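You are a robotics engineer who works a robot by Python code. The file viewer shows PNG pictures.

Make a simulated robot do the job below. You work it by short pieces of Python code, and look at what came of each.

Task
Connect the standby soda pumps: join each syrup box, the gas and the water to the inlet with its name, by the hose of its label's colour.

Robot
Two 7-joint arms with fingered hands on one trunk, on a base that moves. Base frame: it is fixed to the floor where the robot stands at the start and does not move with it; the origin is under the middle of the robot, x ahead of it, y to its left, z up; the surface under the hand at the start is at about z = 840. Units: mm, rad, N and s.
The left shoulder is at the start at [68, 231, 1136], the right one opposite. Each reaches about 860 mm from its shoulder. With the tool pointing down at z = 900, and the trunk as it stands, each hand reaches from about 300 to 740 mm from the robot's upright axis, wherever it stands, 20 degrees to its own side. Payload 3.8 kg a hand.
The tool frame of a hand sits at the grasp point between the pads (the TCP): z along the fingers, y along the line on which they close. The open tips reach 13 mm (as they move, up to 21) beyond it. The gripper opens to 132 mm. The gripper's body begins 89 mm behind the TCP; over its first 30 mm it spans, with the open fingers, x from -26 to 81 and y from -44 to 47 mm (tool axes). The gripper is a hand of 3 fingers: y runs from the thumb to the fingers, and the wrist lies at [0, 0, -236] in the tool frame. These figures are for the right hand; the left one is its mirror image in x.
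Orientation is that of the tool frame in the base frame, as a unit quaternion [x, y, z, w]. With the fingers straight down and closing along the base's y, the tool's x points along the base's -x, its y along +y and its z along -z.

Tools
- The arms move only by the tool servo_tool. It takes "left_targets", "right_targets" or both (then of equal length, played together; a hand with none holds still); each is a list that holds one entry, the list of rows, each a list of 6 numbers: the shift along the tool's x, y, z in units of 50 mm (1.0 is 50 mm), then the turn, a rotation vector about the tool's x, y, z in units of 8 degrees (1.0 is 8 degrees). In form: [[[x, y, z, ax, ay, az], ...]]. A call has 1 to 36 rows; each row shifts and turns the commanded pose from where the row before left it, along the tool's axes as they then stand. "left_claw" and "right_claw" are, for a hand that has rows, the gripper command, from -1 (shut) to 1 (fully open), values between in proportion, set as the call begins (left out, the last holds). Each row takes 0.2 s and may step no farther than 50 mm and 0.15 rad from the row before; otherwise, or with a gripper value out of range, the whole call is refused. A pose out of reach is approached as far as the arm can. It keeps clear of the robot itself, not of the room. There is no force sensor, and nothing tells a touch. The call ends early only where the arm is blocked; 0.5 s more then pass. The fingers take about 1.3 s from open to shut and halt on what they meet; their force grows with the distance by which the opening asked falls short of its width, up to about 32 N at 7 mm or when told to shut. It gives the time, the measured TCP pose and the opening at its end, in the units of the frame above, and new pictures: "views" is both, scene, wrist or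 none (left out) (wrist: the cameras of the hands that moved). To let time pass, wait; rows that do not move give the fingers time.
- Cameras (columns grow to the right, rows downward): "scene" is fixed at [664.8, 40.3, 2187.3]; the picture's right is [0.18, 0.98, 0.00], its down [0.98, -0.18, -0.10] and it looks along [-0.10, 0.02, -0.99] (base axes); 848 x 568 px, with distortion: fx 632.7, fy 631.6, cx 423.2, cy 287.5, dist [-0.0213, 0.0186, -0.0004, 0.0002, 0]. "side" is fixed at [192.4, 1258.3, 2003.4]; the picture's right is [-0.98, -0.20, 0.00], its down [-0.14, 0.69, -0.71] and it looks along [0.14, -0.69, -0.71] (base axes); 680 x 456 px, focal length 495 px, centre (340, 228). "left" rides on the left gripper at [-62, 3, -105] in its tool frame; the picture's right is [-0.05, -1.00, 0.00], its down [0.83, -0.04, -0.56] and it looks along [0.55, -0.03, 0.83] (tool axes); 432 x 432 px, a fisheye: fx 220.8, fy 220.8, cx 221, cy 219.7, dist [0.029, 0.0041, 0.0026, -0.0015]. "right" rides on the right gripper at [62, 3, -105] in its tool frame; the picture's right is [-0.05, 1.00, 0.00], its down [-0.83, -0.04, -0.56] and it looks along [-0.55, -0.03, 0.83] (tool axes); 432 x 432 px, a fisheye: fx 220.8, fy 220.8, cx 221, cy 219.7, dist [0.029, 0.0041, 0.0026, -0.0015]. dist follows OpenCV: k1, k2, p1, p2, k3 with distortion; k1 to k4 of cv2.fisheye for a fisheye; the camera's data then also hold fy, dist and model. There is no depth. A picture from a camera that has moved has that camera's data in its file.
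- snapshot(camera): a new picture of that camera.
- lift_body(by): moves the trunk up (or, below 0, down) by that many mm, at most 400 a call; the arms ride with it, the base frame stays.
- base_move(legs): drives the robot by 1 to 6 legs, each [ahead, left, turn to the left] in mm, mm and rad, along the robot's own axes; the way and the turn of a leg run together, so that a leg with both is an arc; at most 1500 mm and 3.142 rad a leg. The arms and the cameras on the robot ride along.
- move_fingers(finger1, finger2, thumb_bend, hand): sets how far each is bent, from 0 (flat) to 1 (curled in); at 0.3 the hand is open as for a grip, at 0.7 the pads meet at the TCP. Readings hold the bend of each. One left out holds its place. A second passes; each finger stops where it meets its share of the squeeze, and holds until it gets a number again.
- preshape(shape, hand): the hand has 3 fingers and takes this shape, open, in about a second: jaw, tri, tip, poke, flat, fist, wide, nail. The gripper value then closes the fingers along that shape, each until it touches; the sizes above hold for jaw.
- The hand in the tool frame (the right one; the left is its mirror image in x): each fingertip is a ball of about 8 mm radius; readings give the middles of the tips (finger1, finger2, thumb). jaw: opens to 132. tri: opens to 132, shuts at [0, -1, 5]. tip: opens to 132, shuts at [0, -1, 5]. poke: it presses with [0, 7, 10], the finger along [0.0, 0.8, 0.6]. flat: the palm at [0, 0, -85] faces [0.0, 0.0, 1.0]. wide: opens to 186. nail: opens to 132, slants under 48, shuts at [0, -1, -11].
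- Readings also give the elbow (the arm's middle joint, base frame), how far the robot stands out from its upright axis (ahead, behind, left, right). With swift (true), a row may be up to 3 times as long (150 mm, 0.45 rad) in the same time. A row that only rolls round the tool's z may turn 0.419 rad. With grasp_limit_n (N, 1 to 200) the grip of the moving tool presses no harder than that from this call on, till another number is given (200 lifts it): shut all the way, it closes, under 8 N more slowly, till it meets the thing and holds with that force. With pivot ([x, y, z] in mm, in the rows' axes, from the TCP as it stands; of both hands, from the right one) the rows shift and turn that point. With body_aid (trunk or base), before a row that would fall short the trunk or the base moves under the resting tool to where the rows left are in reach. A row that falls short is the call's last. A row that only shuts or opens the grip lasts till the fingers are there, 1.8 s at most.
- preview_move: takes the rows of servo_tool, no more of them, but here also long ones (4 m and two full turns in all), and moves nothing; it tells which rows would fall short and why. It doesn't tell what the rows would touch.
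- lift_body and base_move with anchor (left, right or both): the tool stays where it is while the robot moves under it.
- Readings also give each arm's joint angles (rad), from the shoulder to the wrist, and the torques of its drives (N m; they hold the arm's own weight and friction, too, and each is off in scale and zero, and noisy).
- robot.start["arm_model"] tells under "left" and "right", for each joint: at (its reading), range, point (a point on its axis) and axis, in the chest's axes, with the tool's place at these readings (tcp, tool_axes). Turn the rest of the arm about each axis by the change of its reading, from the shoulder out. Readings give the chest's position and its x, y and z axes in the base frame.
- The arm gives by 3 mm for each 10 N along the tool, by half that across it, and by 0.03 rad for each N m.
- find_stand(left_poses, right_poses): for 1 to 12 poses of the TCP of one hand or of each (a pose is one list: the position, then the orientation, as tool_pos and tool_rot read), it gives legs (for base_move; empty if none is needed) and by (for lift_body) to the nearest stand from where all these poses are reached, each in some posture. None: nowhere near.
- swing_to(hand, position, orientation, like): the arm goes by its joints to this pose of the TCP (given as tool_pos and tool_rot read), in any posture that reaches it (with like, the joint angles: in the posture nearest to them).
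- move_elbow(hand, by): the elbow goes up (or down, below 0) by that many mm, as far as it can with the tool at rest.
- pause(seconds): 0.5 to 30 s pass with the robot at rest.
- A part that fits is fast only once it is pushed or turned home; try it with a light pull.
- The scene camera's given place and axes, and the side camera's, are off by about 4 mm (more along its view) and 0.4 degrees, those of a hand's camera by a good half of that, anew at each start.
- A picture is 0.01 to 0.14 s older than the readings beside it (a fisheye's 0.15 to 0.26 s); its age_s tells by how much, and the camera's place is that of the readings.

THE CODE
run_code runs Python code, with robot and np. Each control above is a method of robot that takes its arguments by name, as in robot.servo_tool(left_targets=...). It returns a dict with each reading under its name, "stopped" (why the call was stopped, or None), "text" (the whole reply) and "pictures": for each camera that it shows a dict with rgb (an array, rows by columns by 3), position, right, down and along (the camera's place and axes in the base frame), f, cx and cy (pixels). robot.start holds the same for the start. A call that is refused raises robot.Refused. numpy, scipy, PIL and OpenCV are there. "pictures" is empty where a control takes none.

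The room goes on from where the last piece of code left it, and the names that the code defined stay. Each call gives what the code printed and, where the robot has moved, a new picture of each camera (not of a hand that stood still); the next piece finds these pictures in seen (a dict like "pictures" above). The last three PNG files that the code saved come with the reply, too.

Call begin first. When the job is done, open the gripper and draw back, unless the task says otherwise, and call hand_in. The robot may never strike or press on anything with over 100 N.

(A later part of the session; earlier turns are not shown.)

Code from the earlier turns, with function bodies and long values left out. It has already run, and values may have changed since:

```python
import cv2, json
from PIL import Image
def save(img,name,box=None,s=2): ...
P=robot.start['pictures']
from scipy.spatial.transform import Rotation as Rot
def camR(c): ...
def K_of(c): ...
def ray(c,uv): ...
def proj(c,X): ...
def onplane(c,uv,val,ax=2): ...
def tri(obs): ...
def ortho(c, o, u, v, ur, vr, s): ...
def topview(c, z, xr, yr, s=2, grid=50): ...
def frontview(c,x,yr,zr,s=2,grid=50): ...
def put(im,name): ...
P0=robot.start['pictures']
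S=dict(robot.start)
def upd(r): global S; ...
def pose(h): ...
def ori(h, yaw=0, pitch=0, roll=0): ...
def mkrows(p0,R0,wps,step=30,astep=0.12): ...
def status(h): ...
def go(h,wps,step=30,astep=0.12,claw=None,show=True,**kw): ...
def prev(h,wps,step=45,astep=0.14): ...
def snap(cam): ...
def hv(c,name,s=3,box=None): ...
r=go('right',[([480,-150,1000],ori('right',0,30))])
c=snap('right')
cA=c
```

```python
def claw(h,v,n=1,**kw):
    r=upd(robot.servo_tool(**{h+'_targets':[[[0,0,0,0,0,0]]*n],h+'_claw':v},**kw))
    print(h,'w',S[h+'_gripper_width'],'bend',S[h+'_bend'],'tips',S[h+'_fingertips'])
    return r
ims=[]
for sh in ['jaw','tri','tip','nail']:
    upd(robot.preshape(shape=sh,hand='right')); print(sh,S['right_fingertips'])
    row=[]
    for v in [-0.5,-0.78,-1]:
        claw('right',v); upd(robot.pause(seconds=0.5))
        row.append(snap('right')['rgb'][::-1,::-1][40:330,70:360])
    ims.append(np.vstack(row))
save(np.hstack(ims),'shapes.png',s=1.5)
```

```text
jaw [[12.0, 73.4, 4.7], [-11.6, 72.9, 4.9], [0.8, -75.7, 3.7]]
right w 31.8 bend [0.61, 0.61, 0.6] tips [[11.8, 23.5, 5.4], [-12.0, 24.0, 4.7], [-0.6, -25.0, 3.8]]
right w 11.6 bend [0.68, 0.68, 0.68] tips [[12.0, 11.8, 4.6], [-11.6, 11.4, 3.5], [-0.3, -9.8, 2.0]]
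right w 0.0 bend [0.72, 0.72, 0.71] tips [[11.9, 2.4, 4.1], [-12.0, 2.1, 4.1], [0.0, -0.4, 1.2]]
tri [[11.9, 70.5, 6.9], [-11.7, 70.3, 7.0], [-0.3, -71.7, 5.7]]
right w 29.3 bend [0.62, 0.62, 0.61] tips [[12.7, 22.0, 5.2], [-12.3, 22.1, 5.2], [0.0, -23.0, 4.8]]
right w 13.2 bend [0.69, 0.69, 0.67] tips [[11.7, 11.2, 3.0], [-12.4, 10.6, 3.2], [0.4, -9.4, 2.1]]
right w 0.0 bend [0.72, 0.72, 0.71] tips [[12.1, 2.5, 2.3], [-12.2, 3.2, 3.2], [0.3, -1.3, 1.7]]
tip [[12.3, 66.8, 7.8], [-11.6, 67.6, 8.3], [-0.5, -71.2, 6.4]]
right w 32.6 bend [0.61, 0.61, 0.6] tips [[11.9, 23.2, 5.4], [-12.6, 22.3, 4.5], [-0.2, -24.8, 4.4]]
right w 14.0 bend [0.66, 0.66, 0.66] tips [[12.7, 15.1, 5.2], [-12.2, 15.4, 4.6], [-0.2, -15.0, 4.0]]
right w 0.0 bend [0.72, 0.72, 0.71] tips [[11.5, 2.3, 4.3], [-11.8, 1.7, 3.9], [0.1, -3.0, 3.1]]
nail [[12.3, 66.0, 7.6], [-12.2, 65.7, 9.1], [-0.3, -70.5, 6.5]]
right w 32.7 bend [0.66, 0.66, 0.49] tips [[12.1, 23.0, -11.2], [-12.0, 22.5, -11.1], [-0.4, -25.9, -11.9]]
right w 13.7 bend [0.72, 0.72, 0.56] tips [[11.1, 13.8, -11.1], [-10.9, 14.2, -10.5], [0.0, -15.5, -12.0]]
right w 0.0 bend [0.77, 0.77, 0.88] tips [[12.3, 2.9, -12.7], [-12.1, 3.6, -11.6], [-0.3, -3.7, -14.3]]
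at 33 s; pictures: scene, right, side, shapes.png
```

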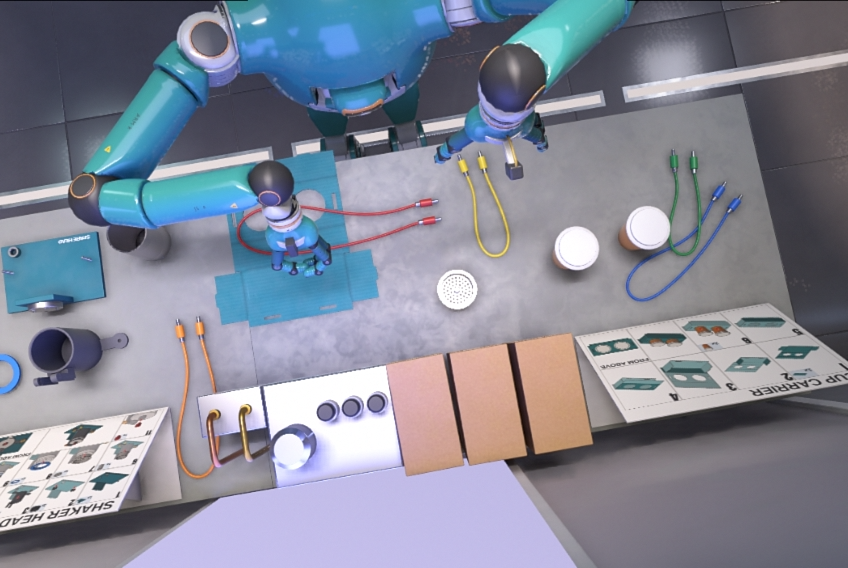

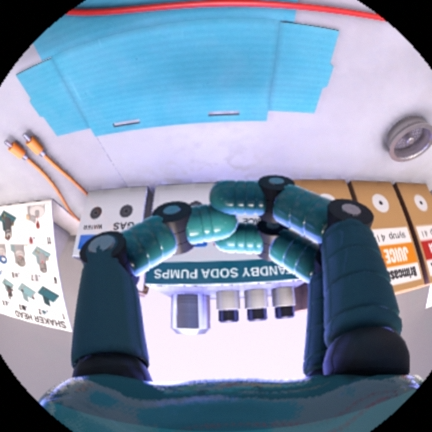

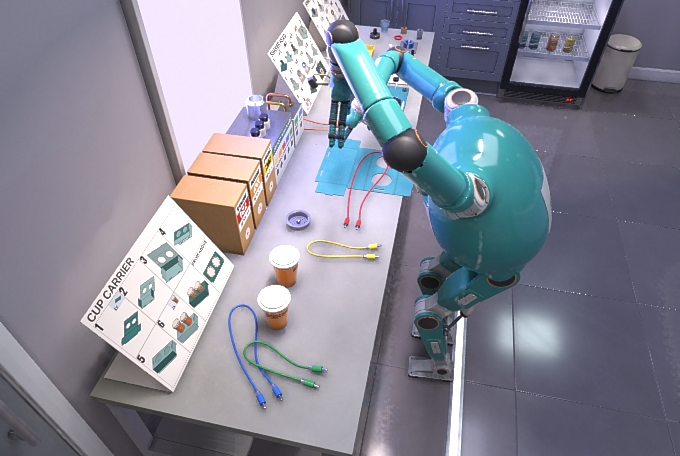

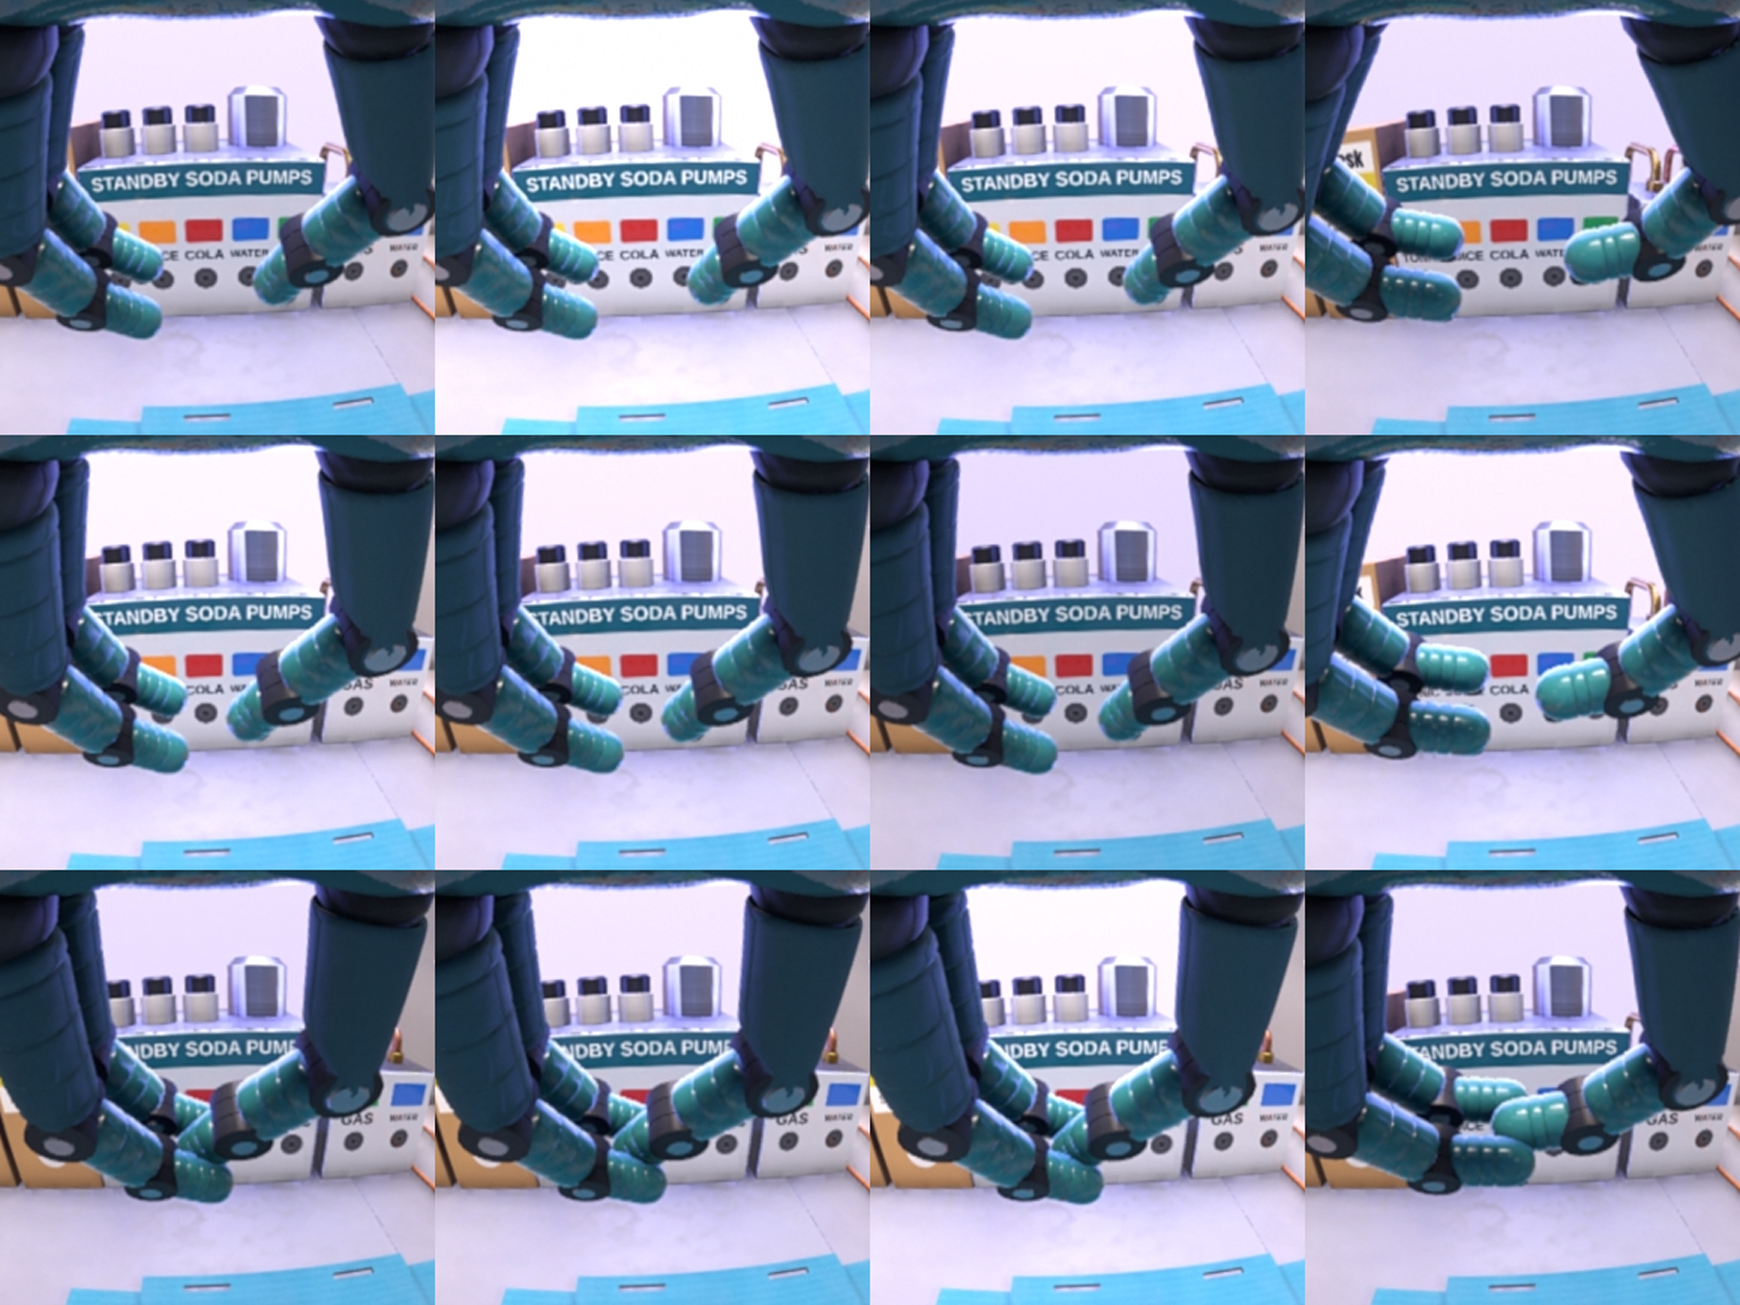

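```python
upd(robot.preshape(shape='jaw',hand='right'))
print(S['text'][:0])
r=robot.preview_move(left_targets=[[[0,0,0,0,0,0]]]); print(r['text'])
prev('left',[([420,330,1150],ori('left',90,0)),([420,330,1150],ori('left',0,0))])
prev('left',[([420,330,1150],ori('left',-90,0)),([420,330,1150],ori('left',0,0))])
```

```text
every row is in reach
left fingertips at the last pose, as now bent (base frame): [[408.0, 264.0, 1279.0], [384.0, 264.0, 1279.0], [396.0, 115.0, 1280.0]]
left hand would fall short: row 18, 19, 20, 21, 22, 23, 24 (row 18: joint 6, 7 at its end (1 is at the shoulder); short by 1.0 mm and 0.122 rad; another posture of the arm reaches the last pose; with body_aid the robot looks for a place from which the rows are in reach)
left fingertips at the last pose, as now bent (base frame): [[408.0, 256.0, 1145.0], [432.0, 256.0, 1145.0], [420.0, 405.0, 1146.0]]
every row is in reach
left fingertips at the last pose, as now bent (base frame): [[408.0, 256.0, 1145.0], [432.0, 256.0, 1145.0], [420.0, 405.0, 1146.0]]
at 36 s; pictures: scene, right, side
```

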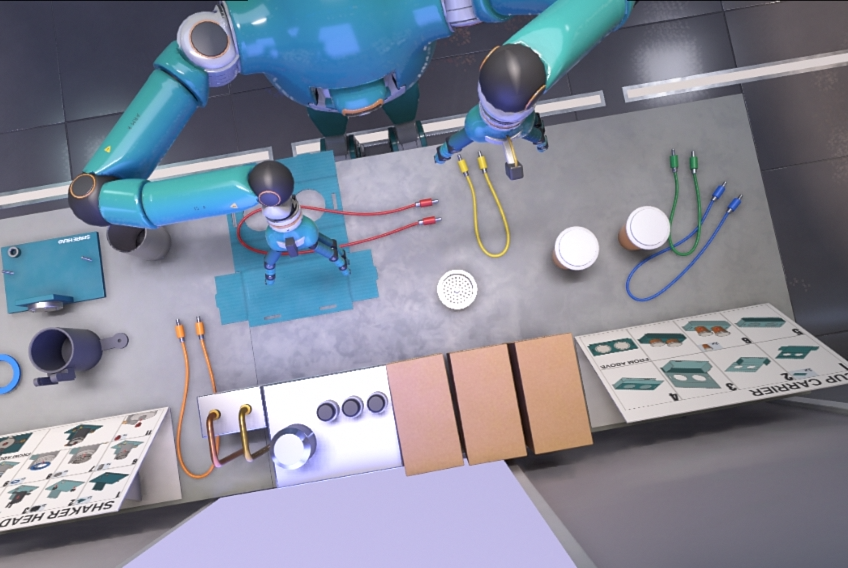

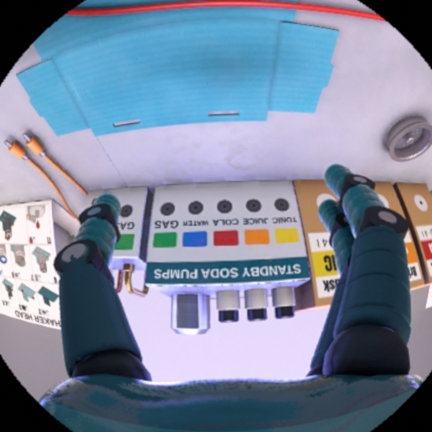

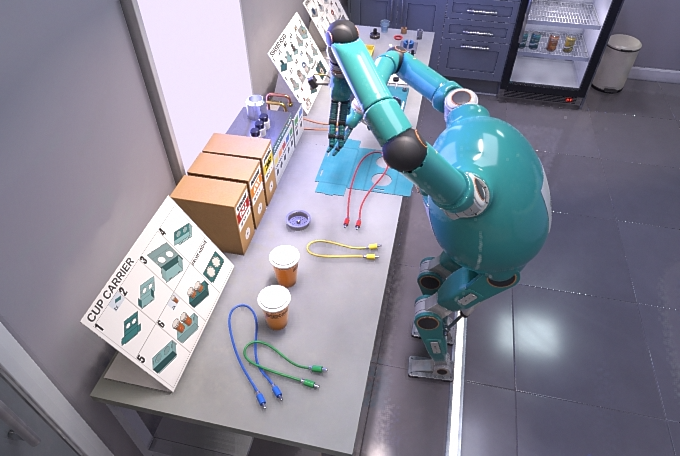

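```python
r=prev('left',[([300,220,1100],ori('left',180,0)),([290,220,920],ori('left',180,0))])
if 'every row' in r['text']:
    go('left',[([300,220,1100],ori('left',180,0)),([290,220,920],ori('left',180,0))])
    cL=snap('left')
    hv(cL,'l.png')
    put(topview(cL,848,(230,350),(160,280),s=8,grid=10),'top.png')
```

```text
left hand would fall short: row 8, 9, 10 (row 8: joint 1, 4 at its end (1 is at the shoulder); short by 10.0 mm and 0.0 rad; another posture of the arm reaches the last pose; with body_aid the robot looks for a place from which the rows are in reach)
left fingertips at the last pose, as now bent (base frame): [[301.0, 294.0, 915.0], [277.0, 294.0, 915.0], [289.0, 145.0, 916.0]]
at 36 s; pictures: scene, side
```

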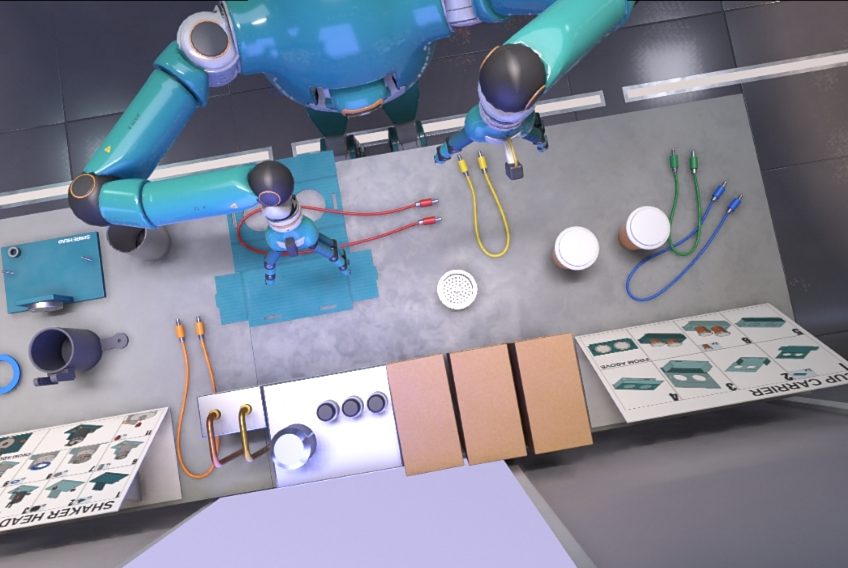

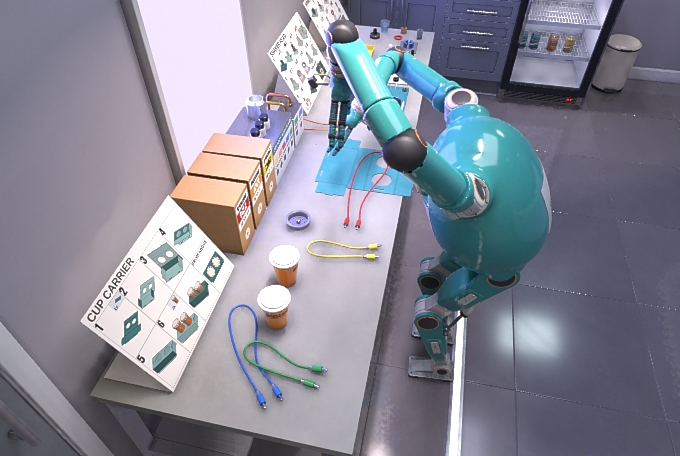

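```python
go('left',[([420,360,1130],ori('left',-90,0)),([420,360,1130],ori('left',0,0))])
r=prev('right',[([400,60,990],ori('right',0,0)),([385,100,900],ori('right',0,0))])
if 'every row' in r['text']:
    go('right',[([400,60,990],ori('right',0,0)),([385,100,900],ori('right',0,0))])
    upd(robot.pause(seconds=0.5))
    cR=snap('right')
    hv(cR,'r.png')
    put(topview(cR,848,(320,420),(40,160),s=10,grid=10),'top.png')
```

```text
left pos [ 420.2  360.2 1129.7] yaw/roll/pitch [-0.    0.   -0.11] w 131.9 q [ 2.67  1.68 -1.79  1.77 -1.08  1.86  2.21] elbow [180.0, 505.0, 1269.7] t 42.2
every row is in reach
right fingertips at the last pose, as now bent (base frame): [[372.0, 175.0, 896.0], [396.0, 175.0, 896.0], [384.0, 26.0, 896.0]]
right pos [383.2 101.3 898.6] yaw/roll/pitch [-0.   -0.11  0.23] w 131.2 q [ 1.97  0.39 -1.25  1.7   1.58 -1.61  0.15] elbow [398.8, -197.8, 1124.6] t 45.0
at 46 s; pictures: scene, right, left, side, r.png, top.png
```

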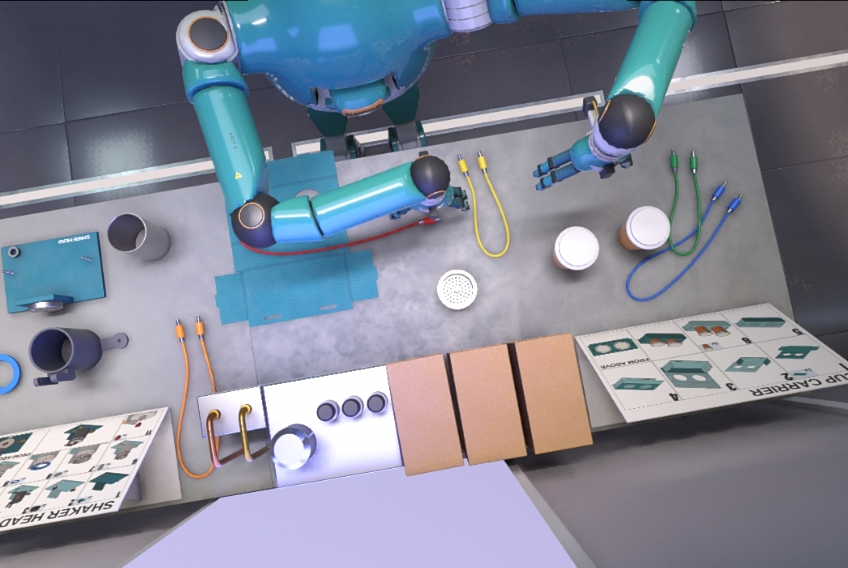

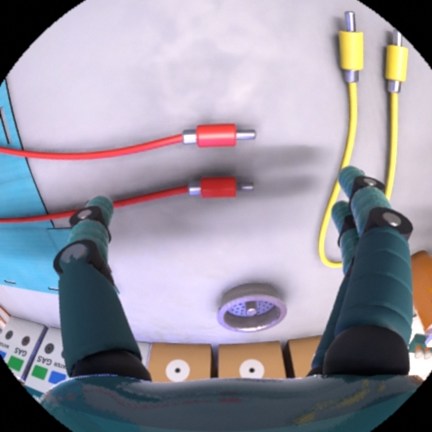

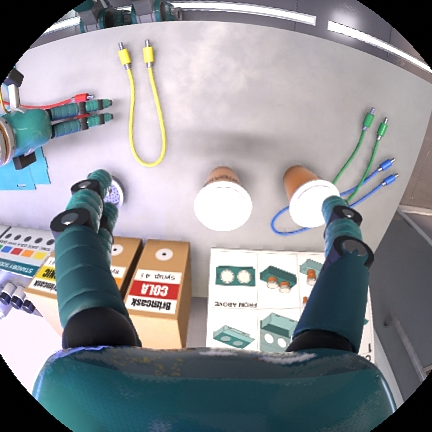

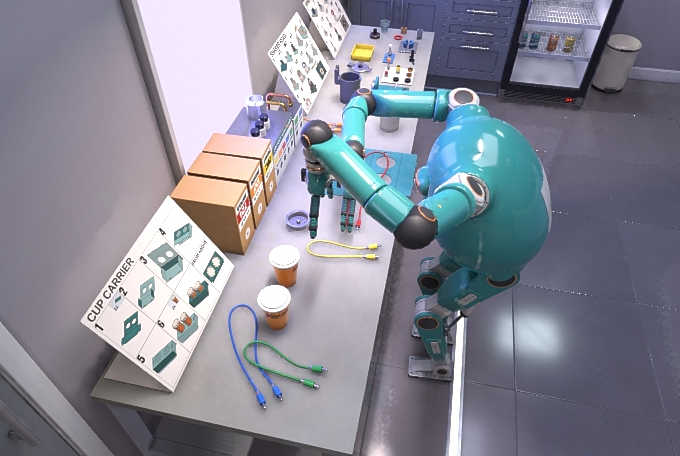

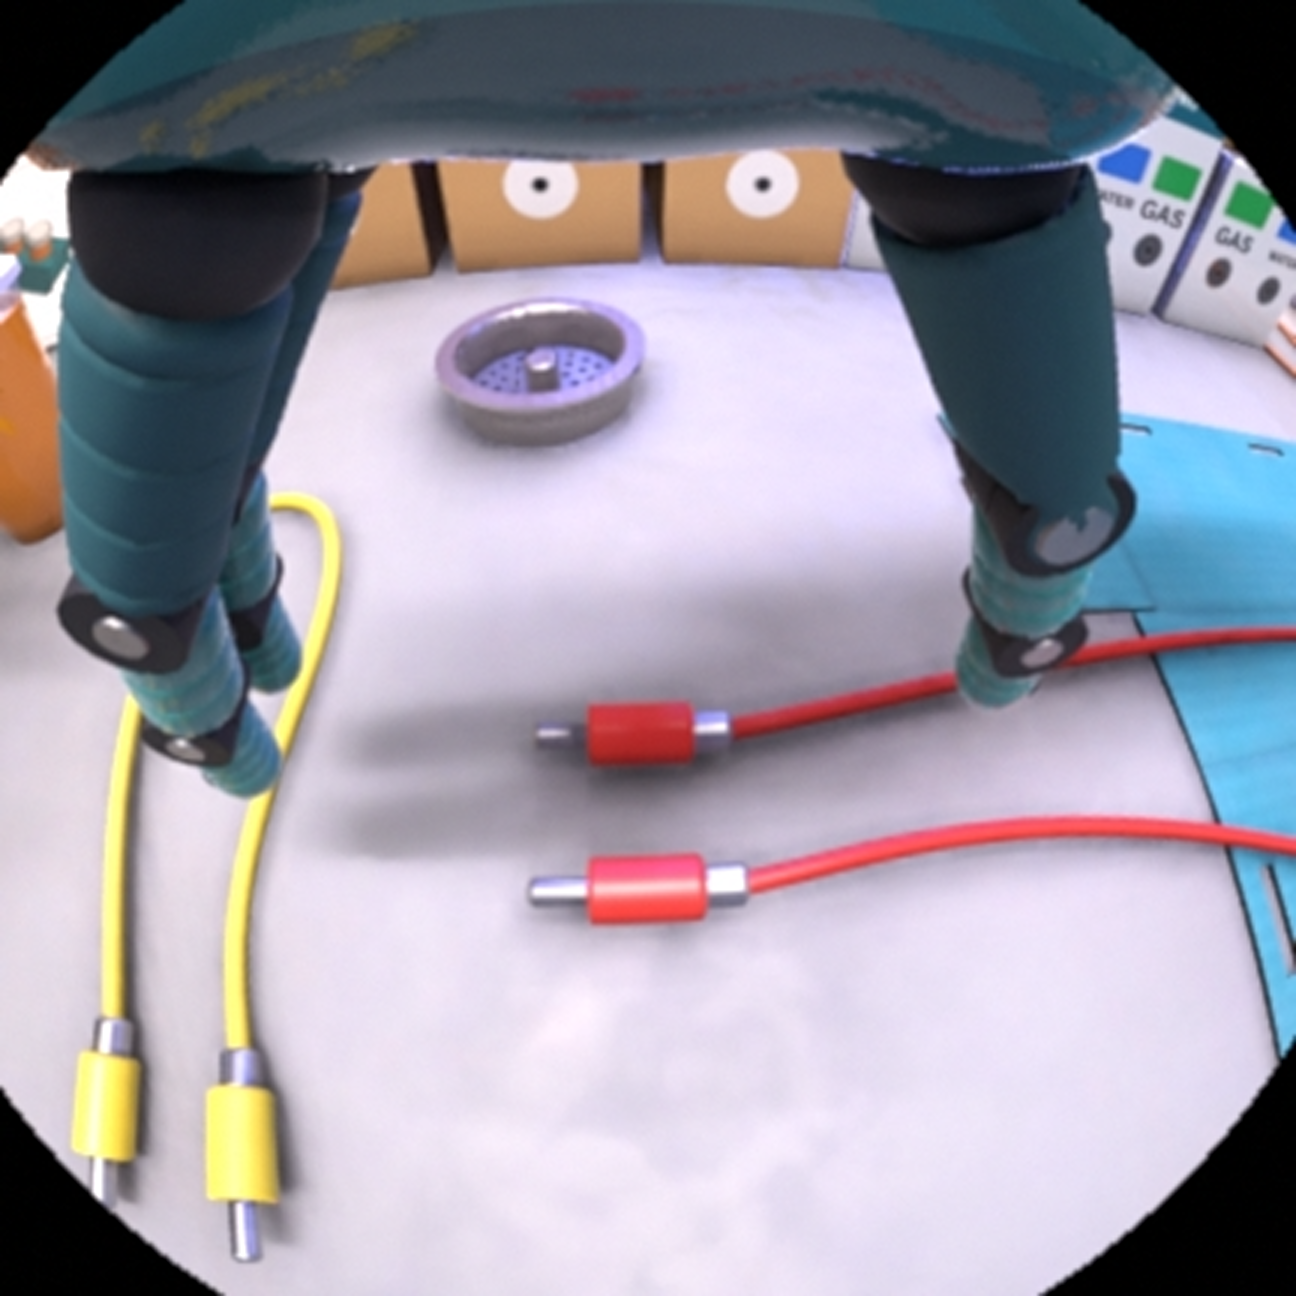

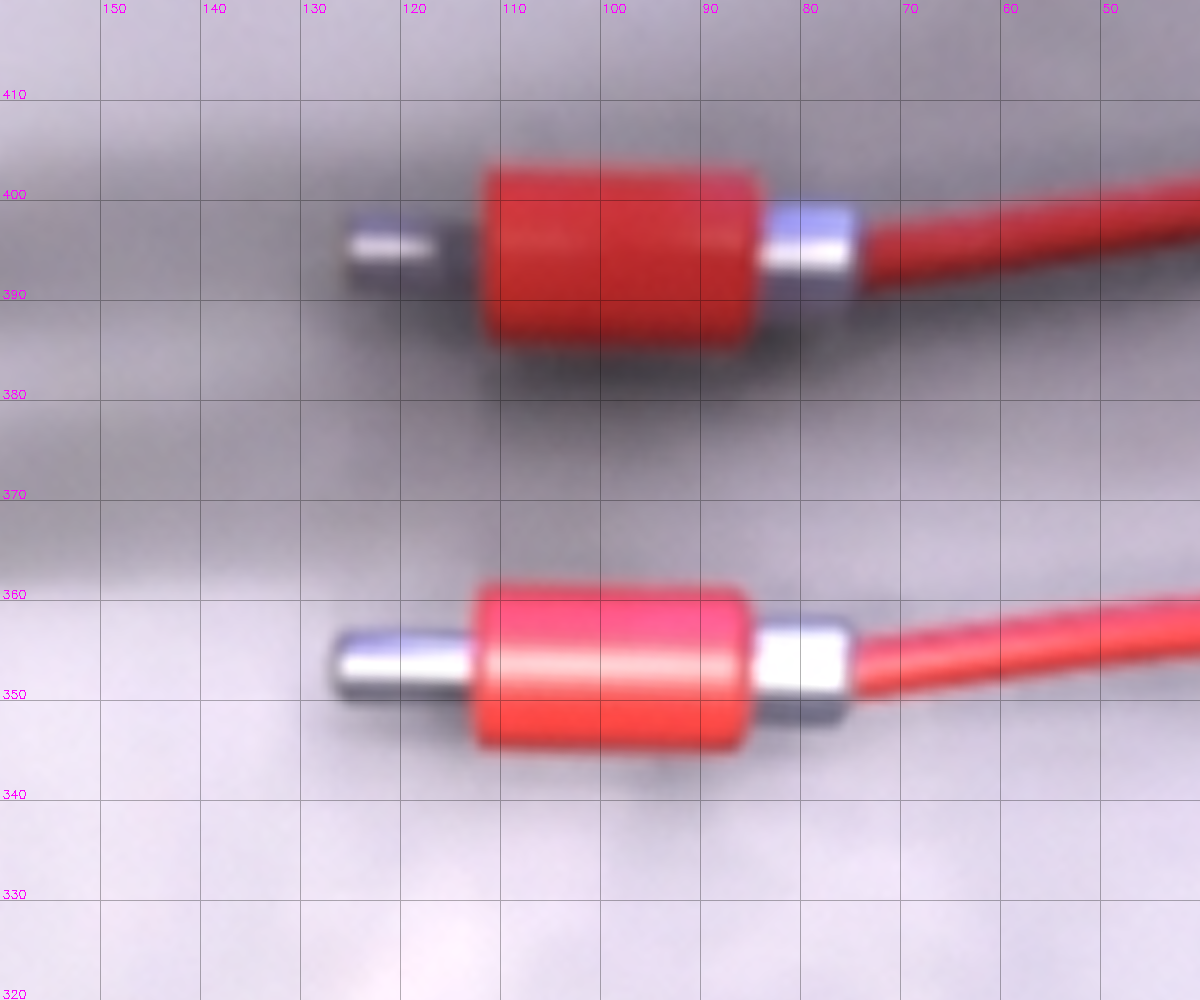

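```python
VIEWS=[]
def look(h,tag=None,keep=True):
    upd(robot.pause(seconds=0.5))
    c=snap(h); c['tool']=pose(h); c['hand']=h; c['tips']=np.array(S[h+'_fingertips']); c['base']=S['robot x, y, heading']
    if keep: VIEWS.append(c)
    return c
poses=[([560,20,960],ori('right',0,25)),([600,-90,920],ori('right',0,10)),([600,-160,920],ori('right',0,35)),([600,-160,940],ori('right',25,20)),([600,-200,940],ori('right',-25,20)),
       ([600,-250,940],ori('right',0,20,20)),([600,-300,940],ori('right',0,20,-20)),([610,-340,910],ori('right',0,10))]
go('right',[([450,60,960],ori('right',0,10))],show=False)
r=prev('right',poses)
ims=[]
for p in poses:
    go('right',[p]); c=look('right'); ims.append(c['rgb'][::-1,::-1])
put(np.vstack([np.hstack(ims[:4]),np.hstack(ims[4:])]),'views.png')
```

```text
every row is in reach
right fingertips at the last pose, as now bent (base frame): [[599.0, -266.0, 902.0], [622.0, -266.0, 906.0], [610.0, -415.0, 905.0]]
right pos [562.8  19.1 958.8] yaw/roll/pitch [ 0.02  0.11 24.82] w 131.2 q [ 2.01  0.65 -1.29  1.65  1.27 -1.53 -0.13] elbow [394.2, -273.7, 1161.7] t 48.0
right pos [597.8 -88.6 922.1] yaw/roll/pitch [ 0.13  0.22 10.44] w 131.2 q [ 1.9   0.82 -1.26  1.46  1.48 -1.51 -0.51] elbow [384.2, -336.3, 1142.4] t 49.9
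right pos [ 600.7 -161.9  918.7] yaw/roll/pitch [ 0.01 -0.36 35.02] w 131.2 q [ 1.78  1.13 -1.31  1.96  1.01 -1.3  -0.24] elbow [335.8, -427.8, 1139.1] t 51.6
right pos [ 599.2 -158.5  940.8] yaw/roll/pitch [25.04  0.23 20.23] w 131.2 q [ 1.83  1.14 -1.25  1.7   1.5  -1.28 -1.  ] elbow [336.9, -424.3, 1156.1] t 53.5
right pos [ 599.4 -200.4  938.1] yaw/roll/pitch [-25.    -0.2   19.86] w 131.2 q [ 1.9   1.08 -1.33  1.68  1.36 -1.51 -0.09] elbow [349.7, -404.1, 1166.7] t 55.9
right pos [ 602.1 -248.9  942.2] yaw/roll/pitch [ 0.11 19.63 20.24] w 131.2 q [ 1.64  1.4  -1.14  1.7   1.7  -1.08 -0.83] elbow [272.8, -490.9, 1148.7] t 57.9
right pos [ 598.  -300.4  938.5] yaw/roll/pitch [ -0.44 -19.94  20.44] w 131.2 q [ 1.85  1.23 -1.36  1.75  1.22 -1.55 -0.67] elbow [316.3, -448.0, 1169.6] t 60.0
right pos [ 611.1 -341.8  909.3] yaw/roll/pitch [-0.08  0.35  9.87] w 131.2 q [ 1.72  1.29 -1.25  1.42  1.59 -1.39 -1.03] elbow [300.1, -469.7, 1148.5] t 61.6
at 62 s; pictures: scene, right, side, views.png
```

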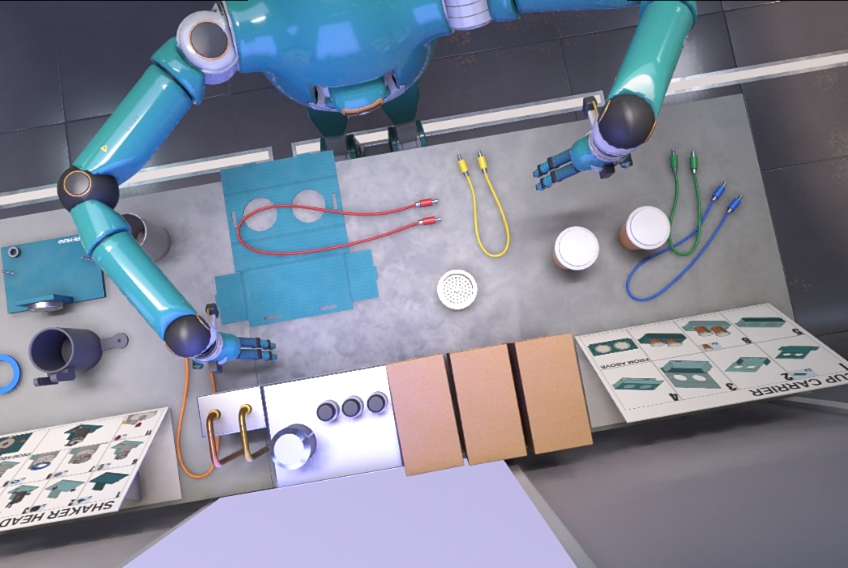

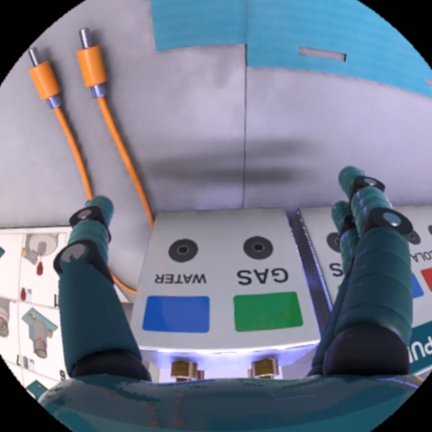

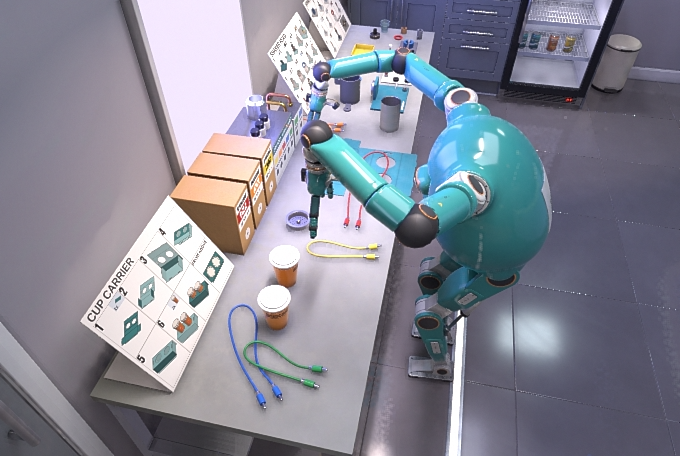

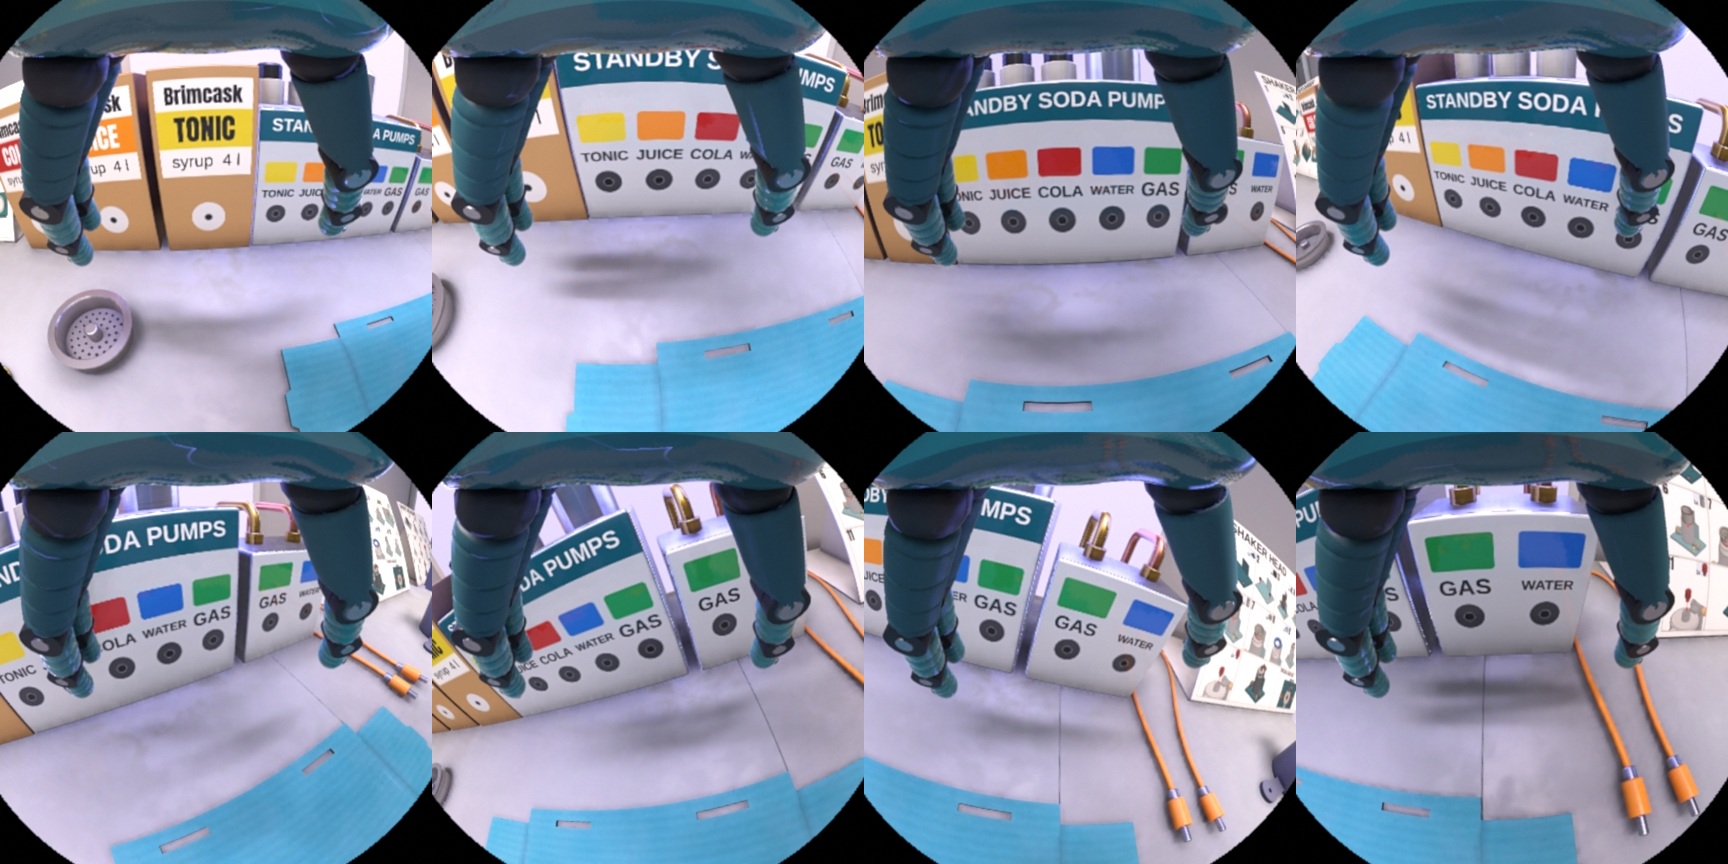

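```python
from scipy.optimize import least_squares
from scipy import ndimage as ndi
SOCK={'bCOLA':[685,247,891],'bJUICE':[685,132,891],'bTONIC':[685,17,891],'TONIC':[685,-64,891],'JUICE':[685,-110,891],'COLA':[685,-156,891],'WATER':[685,-202,891],'GAS':[685,-249,891],'oGAS':[685,-324,891],'oWATER':[685,-382,891]}
SOCK={k:np.array(v,float) for k,v in SOCK.items()}
def find_disc(c,name,X=None,dbg=None):
    X=SOCK[name] if X is None else X
    white=name[0]=='b'; r0=20 if white else 12
    uv=proj(c,X)
    if not(10<uv[0]<422 and 10<uv[1]<422): return None
    s=4; W=r0+10
    for it in range(2):
        im=ortho(c,X,[0,-1,0],[0,0,-1],(-W,W),(-W,W),s).astype(float)
        g=im[...,2] if white else im[...,1]
        yy,xx=np.mgrid[:g.shape[0],:g.shape[1]]
        if it==0:
            best=None
            k=np.zeros((2*(r0+3)*s+1,)*2); rr=np.hypot(*(np.mgrid[:k.shape[0],:k.shape[1]]-(r0+3)*s))/s
            k[(rr<r0)&(rr>r0-4)]=1; k[(rr>=r0+0.5)&(rr<r0+3)]=-1
            if not white: k=-k
            m=cv2.matchTemplate(g.astype(np.float32),k.astype(np.float32),cv2.TM_CCOEFF_NORMED)
            j,i=np.unravel_index(m.argmax(),m.shape); cx=i+(r0+3)*s; cy=j+(r0+3)*s
            X=X+np.array([0,-(cx/s-W),-(cy/s-W)]); sc=m.max()
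            if sc<0.55: return None
        else:
            pts=[]
            for a in np.arange(0,360,7.5):
                rs=np.arange(r0-3.5,r0+3.5,0.1)
                px=(W+rs*np.cos(np.radians(a)))*s; py=(W+rs*np.sin(np.radians(a)))*s
                v=ndi.map_coordinates(g,[py,px],order=1); 
                if not white: v=-v
                d=-ndi.gaussian_filter1d(v,4,order=1); i=d.argmax()
                if v[:10].mean()-v[-10:].mean()>25 and 3<i<len(rs)-4: pts.append([rs[i]*np.cos(np.radians(a)),rs[i]*np.sin(np.radians(a))])
            if len(pts)<38: return None
            pts=np.array(pts)
            f=least_squares(lambda p:np.hypot(pts[:,0]-p[0],pts[:,1]-p[1])-p[2],[0,0,r0],loss='soft_l1',f_scale=0.3)
            if np.median(np.abs(f.fun))>0.35: return None
            X=X+np.array([0,-f.x[0],-f.x[1]])
    return proj(c,X),X,f.x[2]
OBS=[]
for i,c in enumerate(VIEWS):
    for n in SOCK:
        o=find_disc(c,n)
        if o: OBS.append((i,n,o[0])); print(i,n,o[1],round(o[2],2))
put(frontview(VIEWS[7],685,(-410,-290),(860,920),s=12,grid=10),'f.png')
put(frontview(VIEWS[0],685,(-80,50),(860,920),s=12,grid=10),'f2.png')
```

```text
0 TONIC [685.   -67.66 883.31] 12.47
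2 JUICE [ 685.  -105.1  884.8] 12.7
2 COLA [ 685.   -153.39  884.71] 12.82
2 WATER [ 685.   -202.12  884.56] 12.88
2 GAS [ 685.   -251.45  884.43] 12.99
at 62 s; pictures: f.png, f2.png
```

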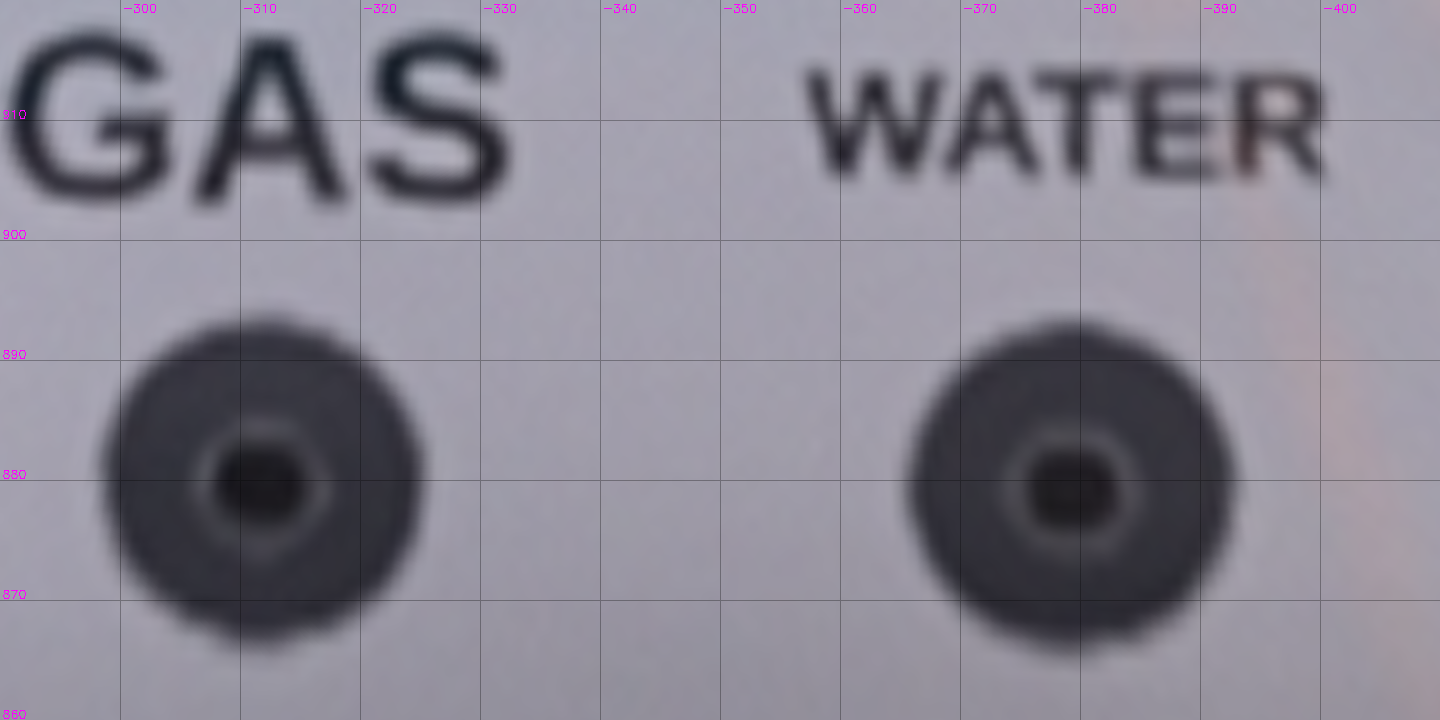

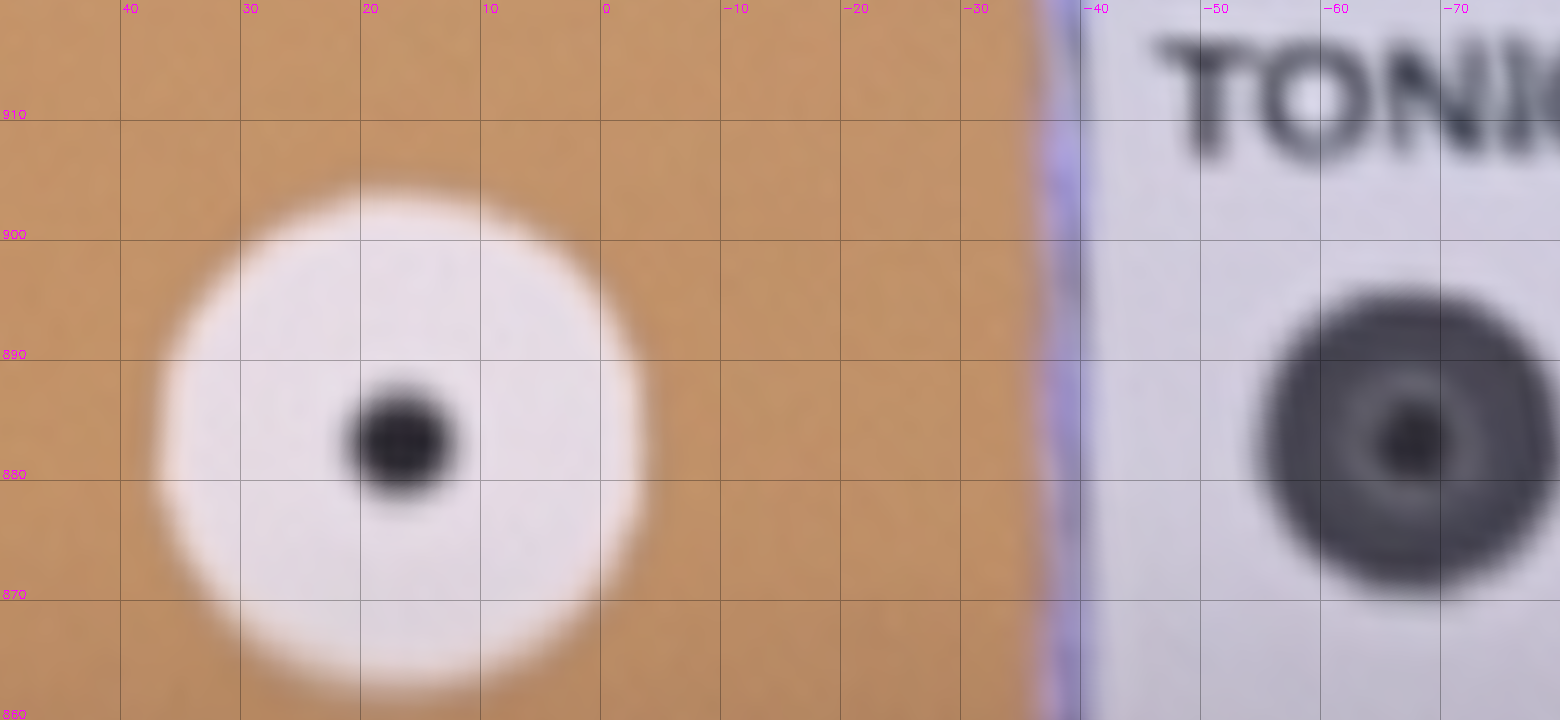

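```python
X,res=tri([(VIEWS[0],proj(VIEWS[0],[685,16.6,883.2])),(cA,proj(cA,[685,17,890.5]))]); print(X,res)
X,res=tri([(VIEWS[7],proj(VIEWS[7],[685,-311.7,879.7])),(cA,proj(cA,[685,-324,892]))]); print(X,res)
X,res=tri([(VIEWS[2],proj(VIEWS[2],[685,-251.45,884.43])),(cA,proj(cA,[685,-249,892]))]); print(X,res)
for n,y in zip(SOCK,[236,125,14,-66,-110,-154,-198,-242,-314,-374]): SOCK[n]=np.array([672,y,895.])
OBS=[]
for i,c in enumerate(VIEWS):
    for n in SOCK:
        o=find_disc(c,n)
        if o: OBS.append((i,n,o[0])); print(i,n,o[1],round(o[2],2))
```

```text
[681.32  16.3  889.11] [array([-0.2,  2.5]), array([ 0.2, -1.8])]
[ 665.21 -314.63  899.47] [array([1.3, 3.8]), array([-0.6, -1.8])]
[ 699.12 -255.74  881.2 ] [array([1.7, 2.4]), array([-1. , -1.5])]
0 TONIC [672.   -62.52 891.64] 11.77
0 JUICE [ 672.  -108.1  891.3] 11.84
0 GAS [ 672.   -246.28  890.48] 11.96
1 TONIC [672.   -62.04 892.7 ] 11.84
1 JUICE [ 672.   -107.21  892.29] 11.94
1 COLA [ 672.   -152.69  891.59] 12.02
1 oGAS [ 672.   -320.25  889.64] 12.18
2 JUICE [ 672.   -108.64  890.45] 11.86
2 COLA [ 672.   -153.71  890.33] 11.97
2 WATER [ 672.   -199.24  890.21] 12.04
2 GAS [ 672.   -245.27  890.08] 12.13
3 TONIC [672.   -65.13 891.71] 11.72
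3 JUICE [ 672.   -109.73  891.22] 11.81
3 COLA [ 672.   -154.68  890.84] 12.0
3 WATER [ 672.   -200.07  890.58] 11.98
3 oGAS [ 672.   -320.02  889.7 ] 12.2
4 TONIC [672.   -61.32 892.55] 11.7
4 COLA [ 672.   -150.47  891.66] 11.85
4 WATER [ 672.   -195.6   891.24] 11.93
4 GAS [ 672.   -241.01  890.8 ] 11.94
4 oGAS [ 672.   -314.71  890.13] 12.07
5 JUICE [ 672.   -108.43  891.87] 11.61
5 COLA [ 672.   -152.87  891.61] 11.79
5 WATER [ 672.   -197.63  891.24] 11.92
5 GAS [ 672.   -242.89  891.08] 11.94
5 oGAS [ 672.   -315.94  890.48] 12.13
6 JUICE [ 672.   -106.49  890.69] 11.8
6 GAS [ 672.   -241.89  889.55] 12.12
6 oGAS [ 672.   -315.81  888.85] 12.21
6 oWATER [ 672.   -378.06  888.42] 12.26
7 oGAS [ 672.   -314.12  890.38] 12.17
7 oWATER [ 672.   -375.81  889.92] 12.33
at 62 s; pictures: none, as the robot has not moved
```

```python
def corr(c,k):
    d=dict(c); R=camR(c)
    d['position']=np.array(c['position'])+R@k[:3]
    R2=R@Rot.from_rotvec(np.radians(k[3:6])).as_matrix()
    d['right'],d['down'],d['along']=R2.T
    if len(k)>6:
        d['f']=c['f']*(1+k[6]/100); d['fy']=c['fy']*(1+k[6]/100)
    if len(k)>7:
        d['cx']=c['cx']+k[7]; d['cy']=c['cy']+k[8]
    return d
def bundle(views,obs,nk=6,prior=(3,3,3,.5,.5,.5,1,2,2),verbose=True):
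    names=sorted(set(o[1] for o in obs)); hands=sorted(set(views[o[0]]['hand'] for o in obs))
    def un(p):
        return {h:p[nk*j:nk*j+nk] for j,h in enumerate(hands)},{n:p[nk*len(hands)+3*j:][:3] for j,n in enumerate(names)}
    def f(p):
        ks,Xs=un(p); r=[]
        cs={i:corr(views[i],ks[views[i]['hand']]) for i in set(o[0] for o in obs)}
        for i,n,uv in obs: r+=list((proj(cs[i],Xs[n])-uv)/0.5)
        for h in hands: r+=list(ks[h]/np.array(prior[:nk]))
        for n in names: r+=list((Xs[n]-SOCK[n])/30)
        return np.array(r)
    p0=np.r_[np.zeros(nk*len(hands)),np.concatenate([SOCK[n] for n in names])]
    s=least_squares(f,p0); ks,Xs=un(s.x)
    res=s.fun[:2*len(obs)].reshape(-1,2)*0.5
    cov=np.linalg.inv(s.jac.T@s.jac); sd=np.sqrt(np.diag(cov))
    if verbose:
        print('rms',res.std(),ks,'sd',sd[:nk*len(hands)])
        for n in SOCK:
            if n in Xs: print(n,Xs[n])
        for i in sorted(set(o[0] for o in obs)):
            print(i,np.array([r for o,r in zip(obs,res) if o[0]==i]).mean(0),end='; ')
        print()
    return ks,Xs
cA['hand']='right'; VIEWS.append(cA); P0['right']['hand']='right'; VIEWS.append(P0['right']); cR['hand']='right'; VIEWS.append(cR)
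for i in (8,9,10):
    for n in SOCK:
        o=find_disc(VIEWS[i],n)
        if o: OBS.append((i,n,o[0])); print(i,n,o[1],round(o[2],2))
ks,Xs=bundle(VIEWS,OBS)
ks,Xs=bundle(VIEWS,OBS,nk=9)
```

```text
8 TONIC [672.   -68.02 898.84] 11.38
8 COLA [ 672.   -156.12  899.06] 11.54
8 WATER [ 672.   -200.51  899.27] 11.56
8 GAS [ 672.   -245.12  899.18] 11.65
8 oGAS [ 672.   -317.17  899.63] 11.42
9 TONIC [672.   -63.02 894.8 ] 11.59
9 JUICE [ 672.   -108.14  894.59] 11.72
9 WATER [ 672.   -198.14  894.04] 11.74
9 GAS [ 672.   -243.53  893.92] 11.58
rms 1.0960999475511561 {'right': array([-1.77,  6.67,  3.09,  1.04,  0.27,  0.04])} sd [0.51 0.61 0.41 0.09 0.1  0.06]
TONIC [676.74 -63.48 892.38]
JUICE [ 675.93 -108.62  891.95]
COLA [ 675.76 -153.95  892.41]
WATER [ 674.93 -199.2   892.61]
GAS [ 673.89 -243.87  892.78]
oGAS [ 673.6  -315.99  892.81]
oWATER [ 672.19 -375.92  892.88]
0 [-0.18  0.72]; 1 [-0.61  0.31]; 2 [0.99 0.06]; 3 [0.26 0.31]; 4 [-0.98  0.49]; 5 [0.16 0.09]; 6 [-0.52  0.27]; 7 [-0.16 -0.43]; 8 [ 1.31 -3.18]; 9 [-0.48  1.7 ]; 
rms 0.9434430816206554 {'right': array([-2.59,  8.42, 10.76,  0.63,  0.01, -0.02, -3.04, -1.95,  3.26])} sd [0.53 0.64 1.02 0.23 0.32 0.06 0.37 1.2  0.89]
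TONIC [676.7  -63.19 892.31]
JUICE [ 675.26 -108.52  892.41]
COLA [ 676.07 -153.87  892.32]
WATER [ 675.11 -199.1   892.78]
GAS [ 673.45 -243.93  893.23]
oGAS [ 673.62 -316.08  892.89]
oWATER [ 672.24 -375.56  893.08]
0 [0.18 1.04]; 1 [-0.4   0.26]; 2 [ 0.97 -0.12]; 3 [0.16 0.22]; 4 [-0.86  0.42]; 5 [0.02 0.09]; 6 [-0.62  0.34]; 7 [ 0.08 -0.52]; 8 [ 1.15 -2.45]; 9 [-0.7   1.08];
at 62 s; pictures: none, as the robot has not moved
```

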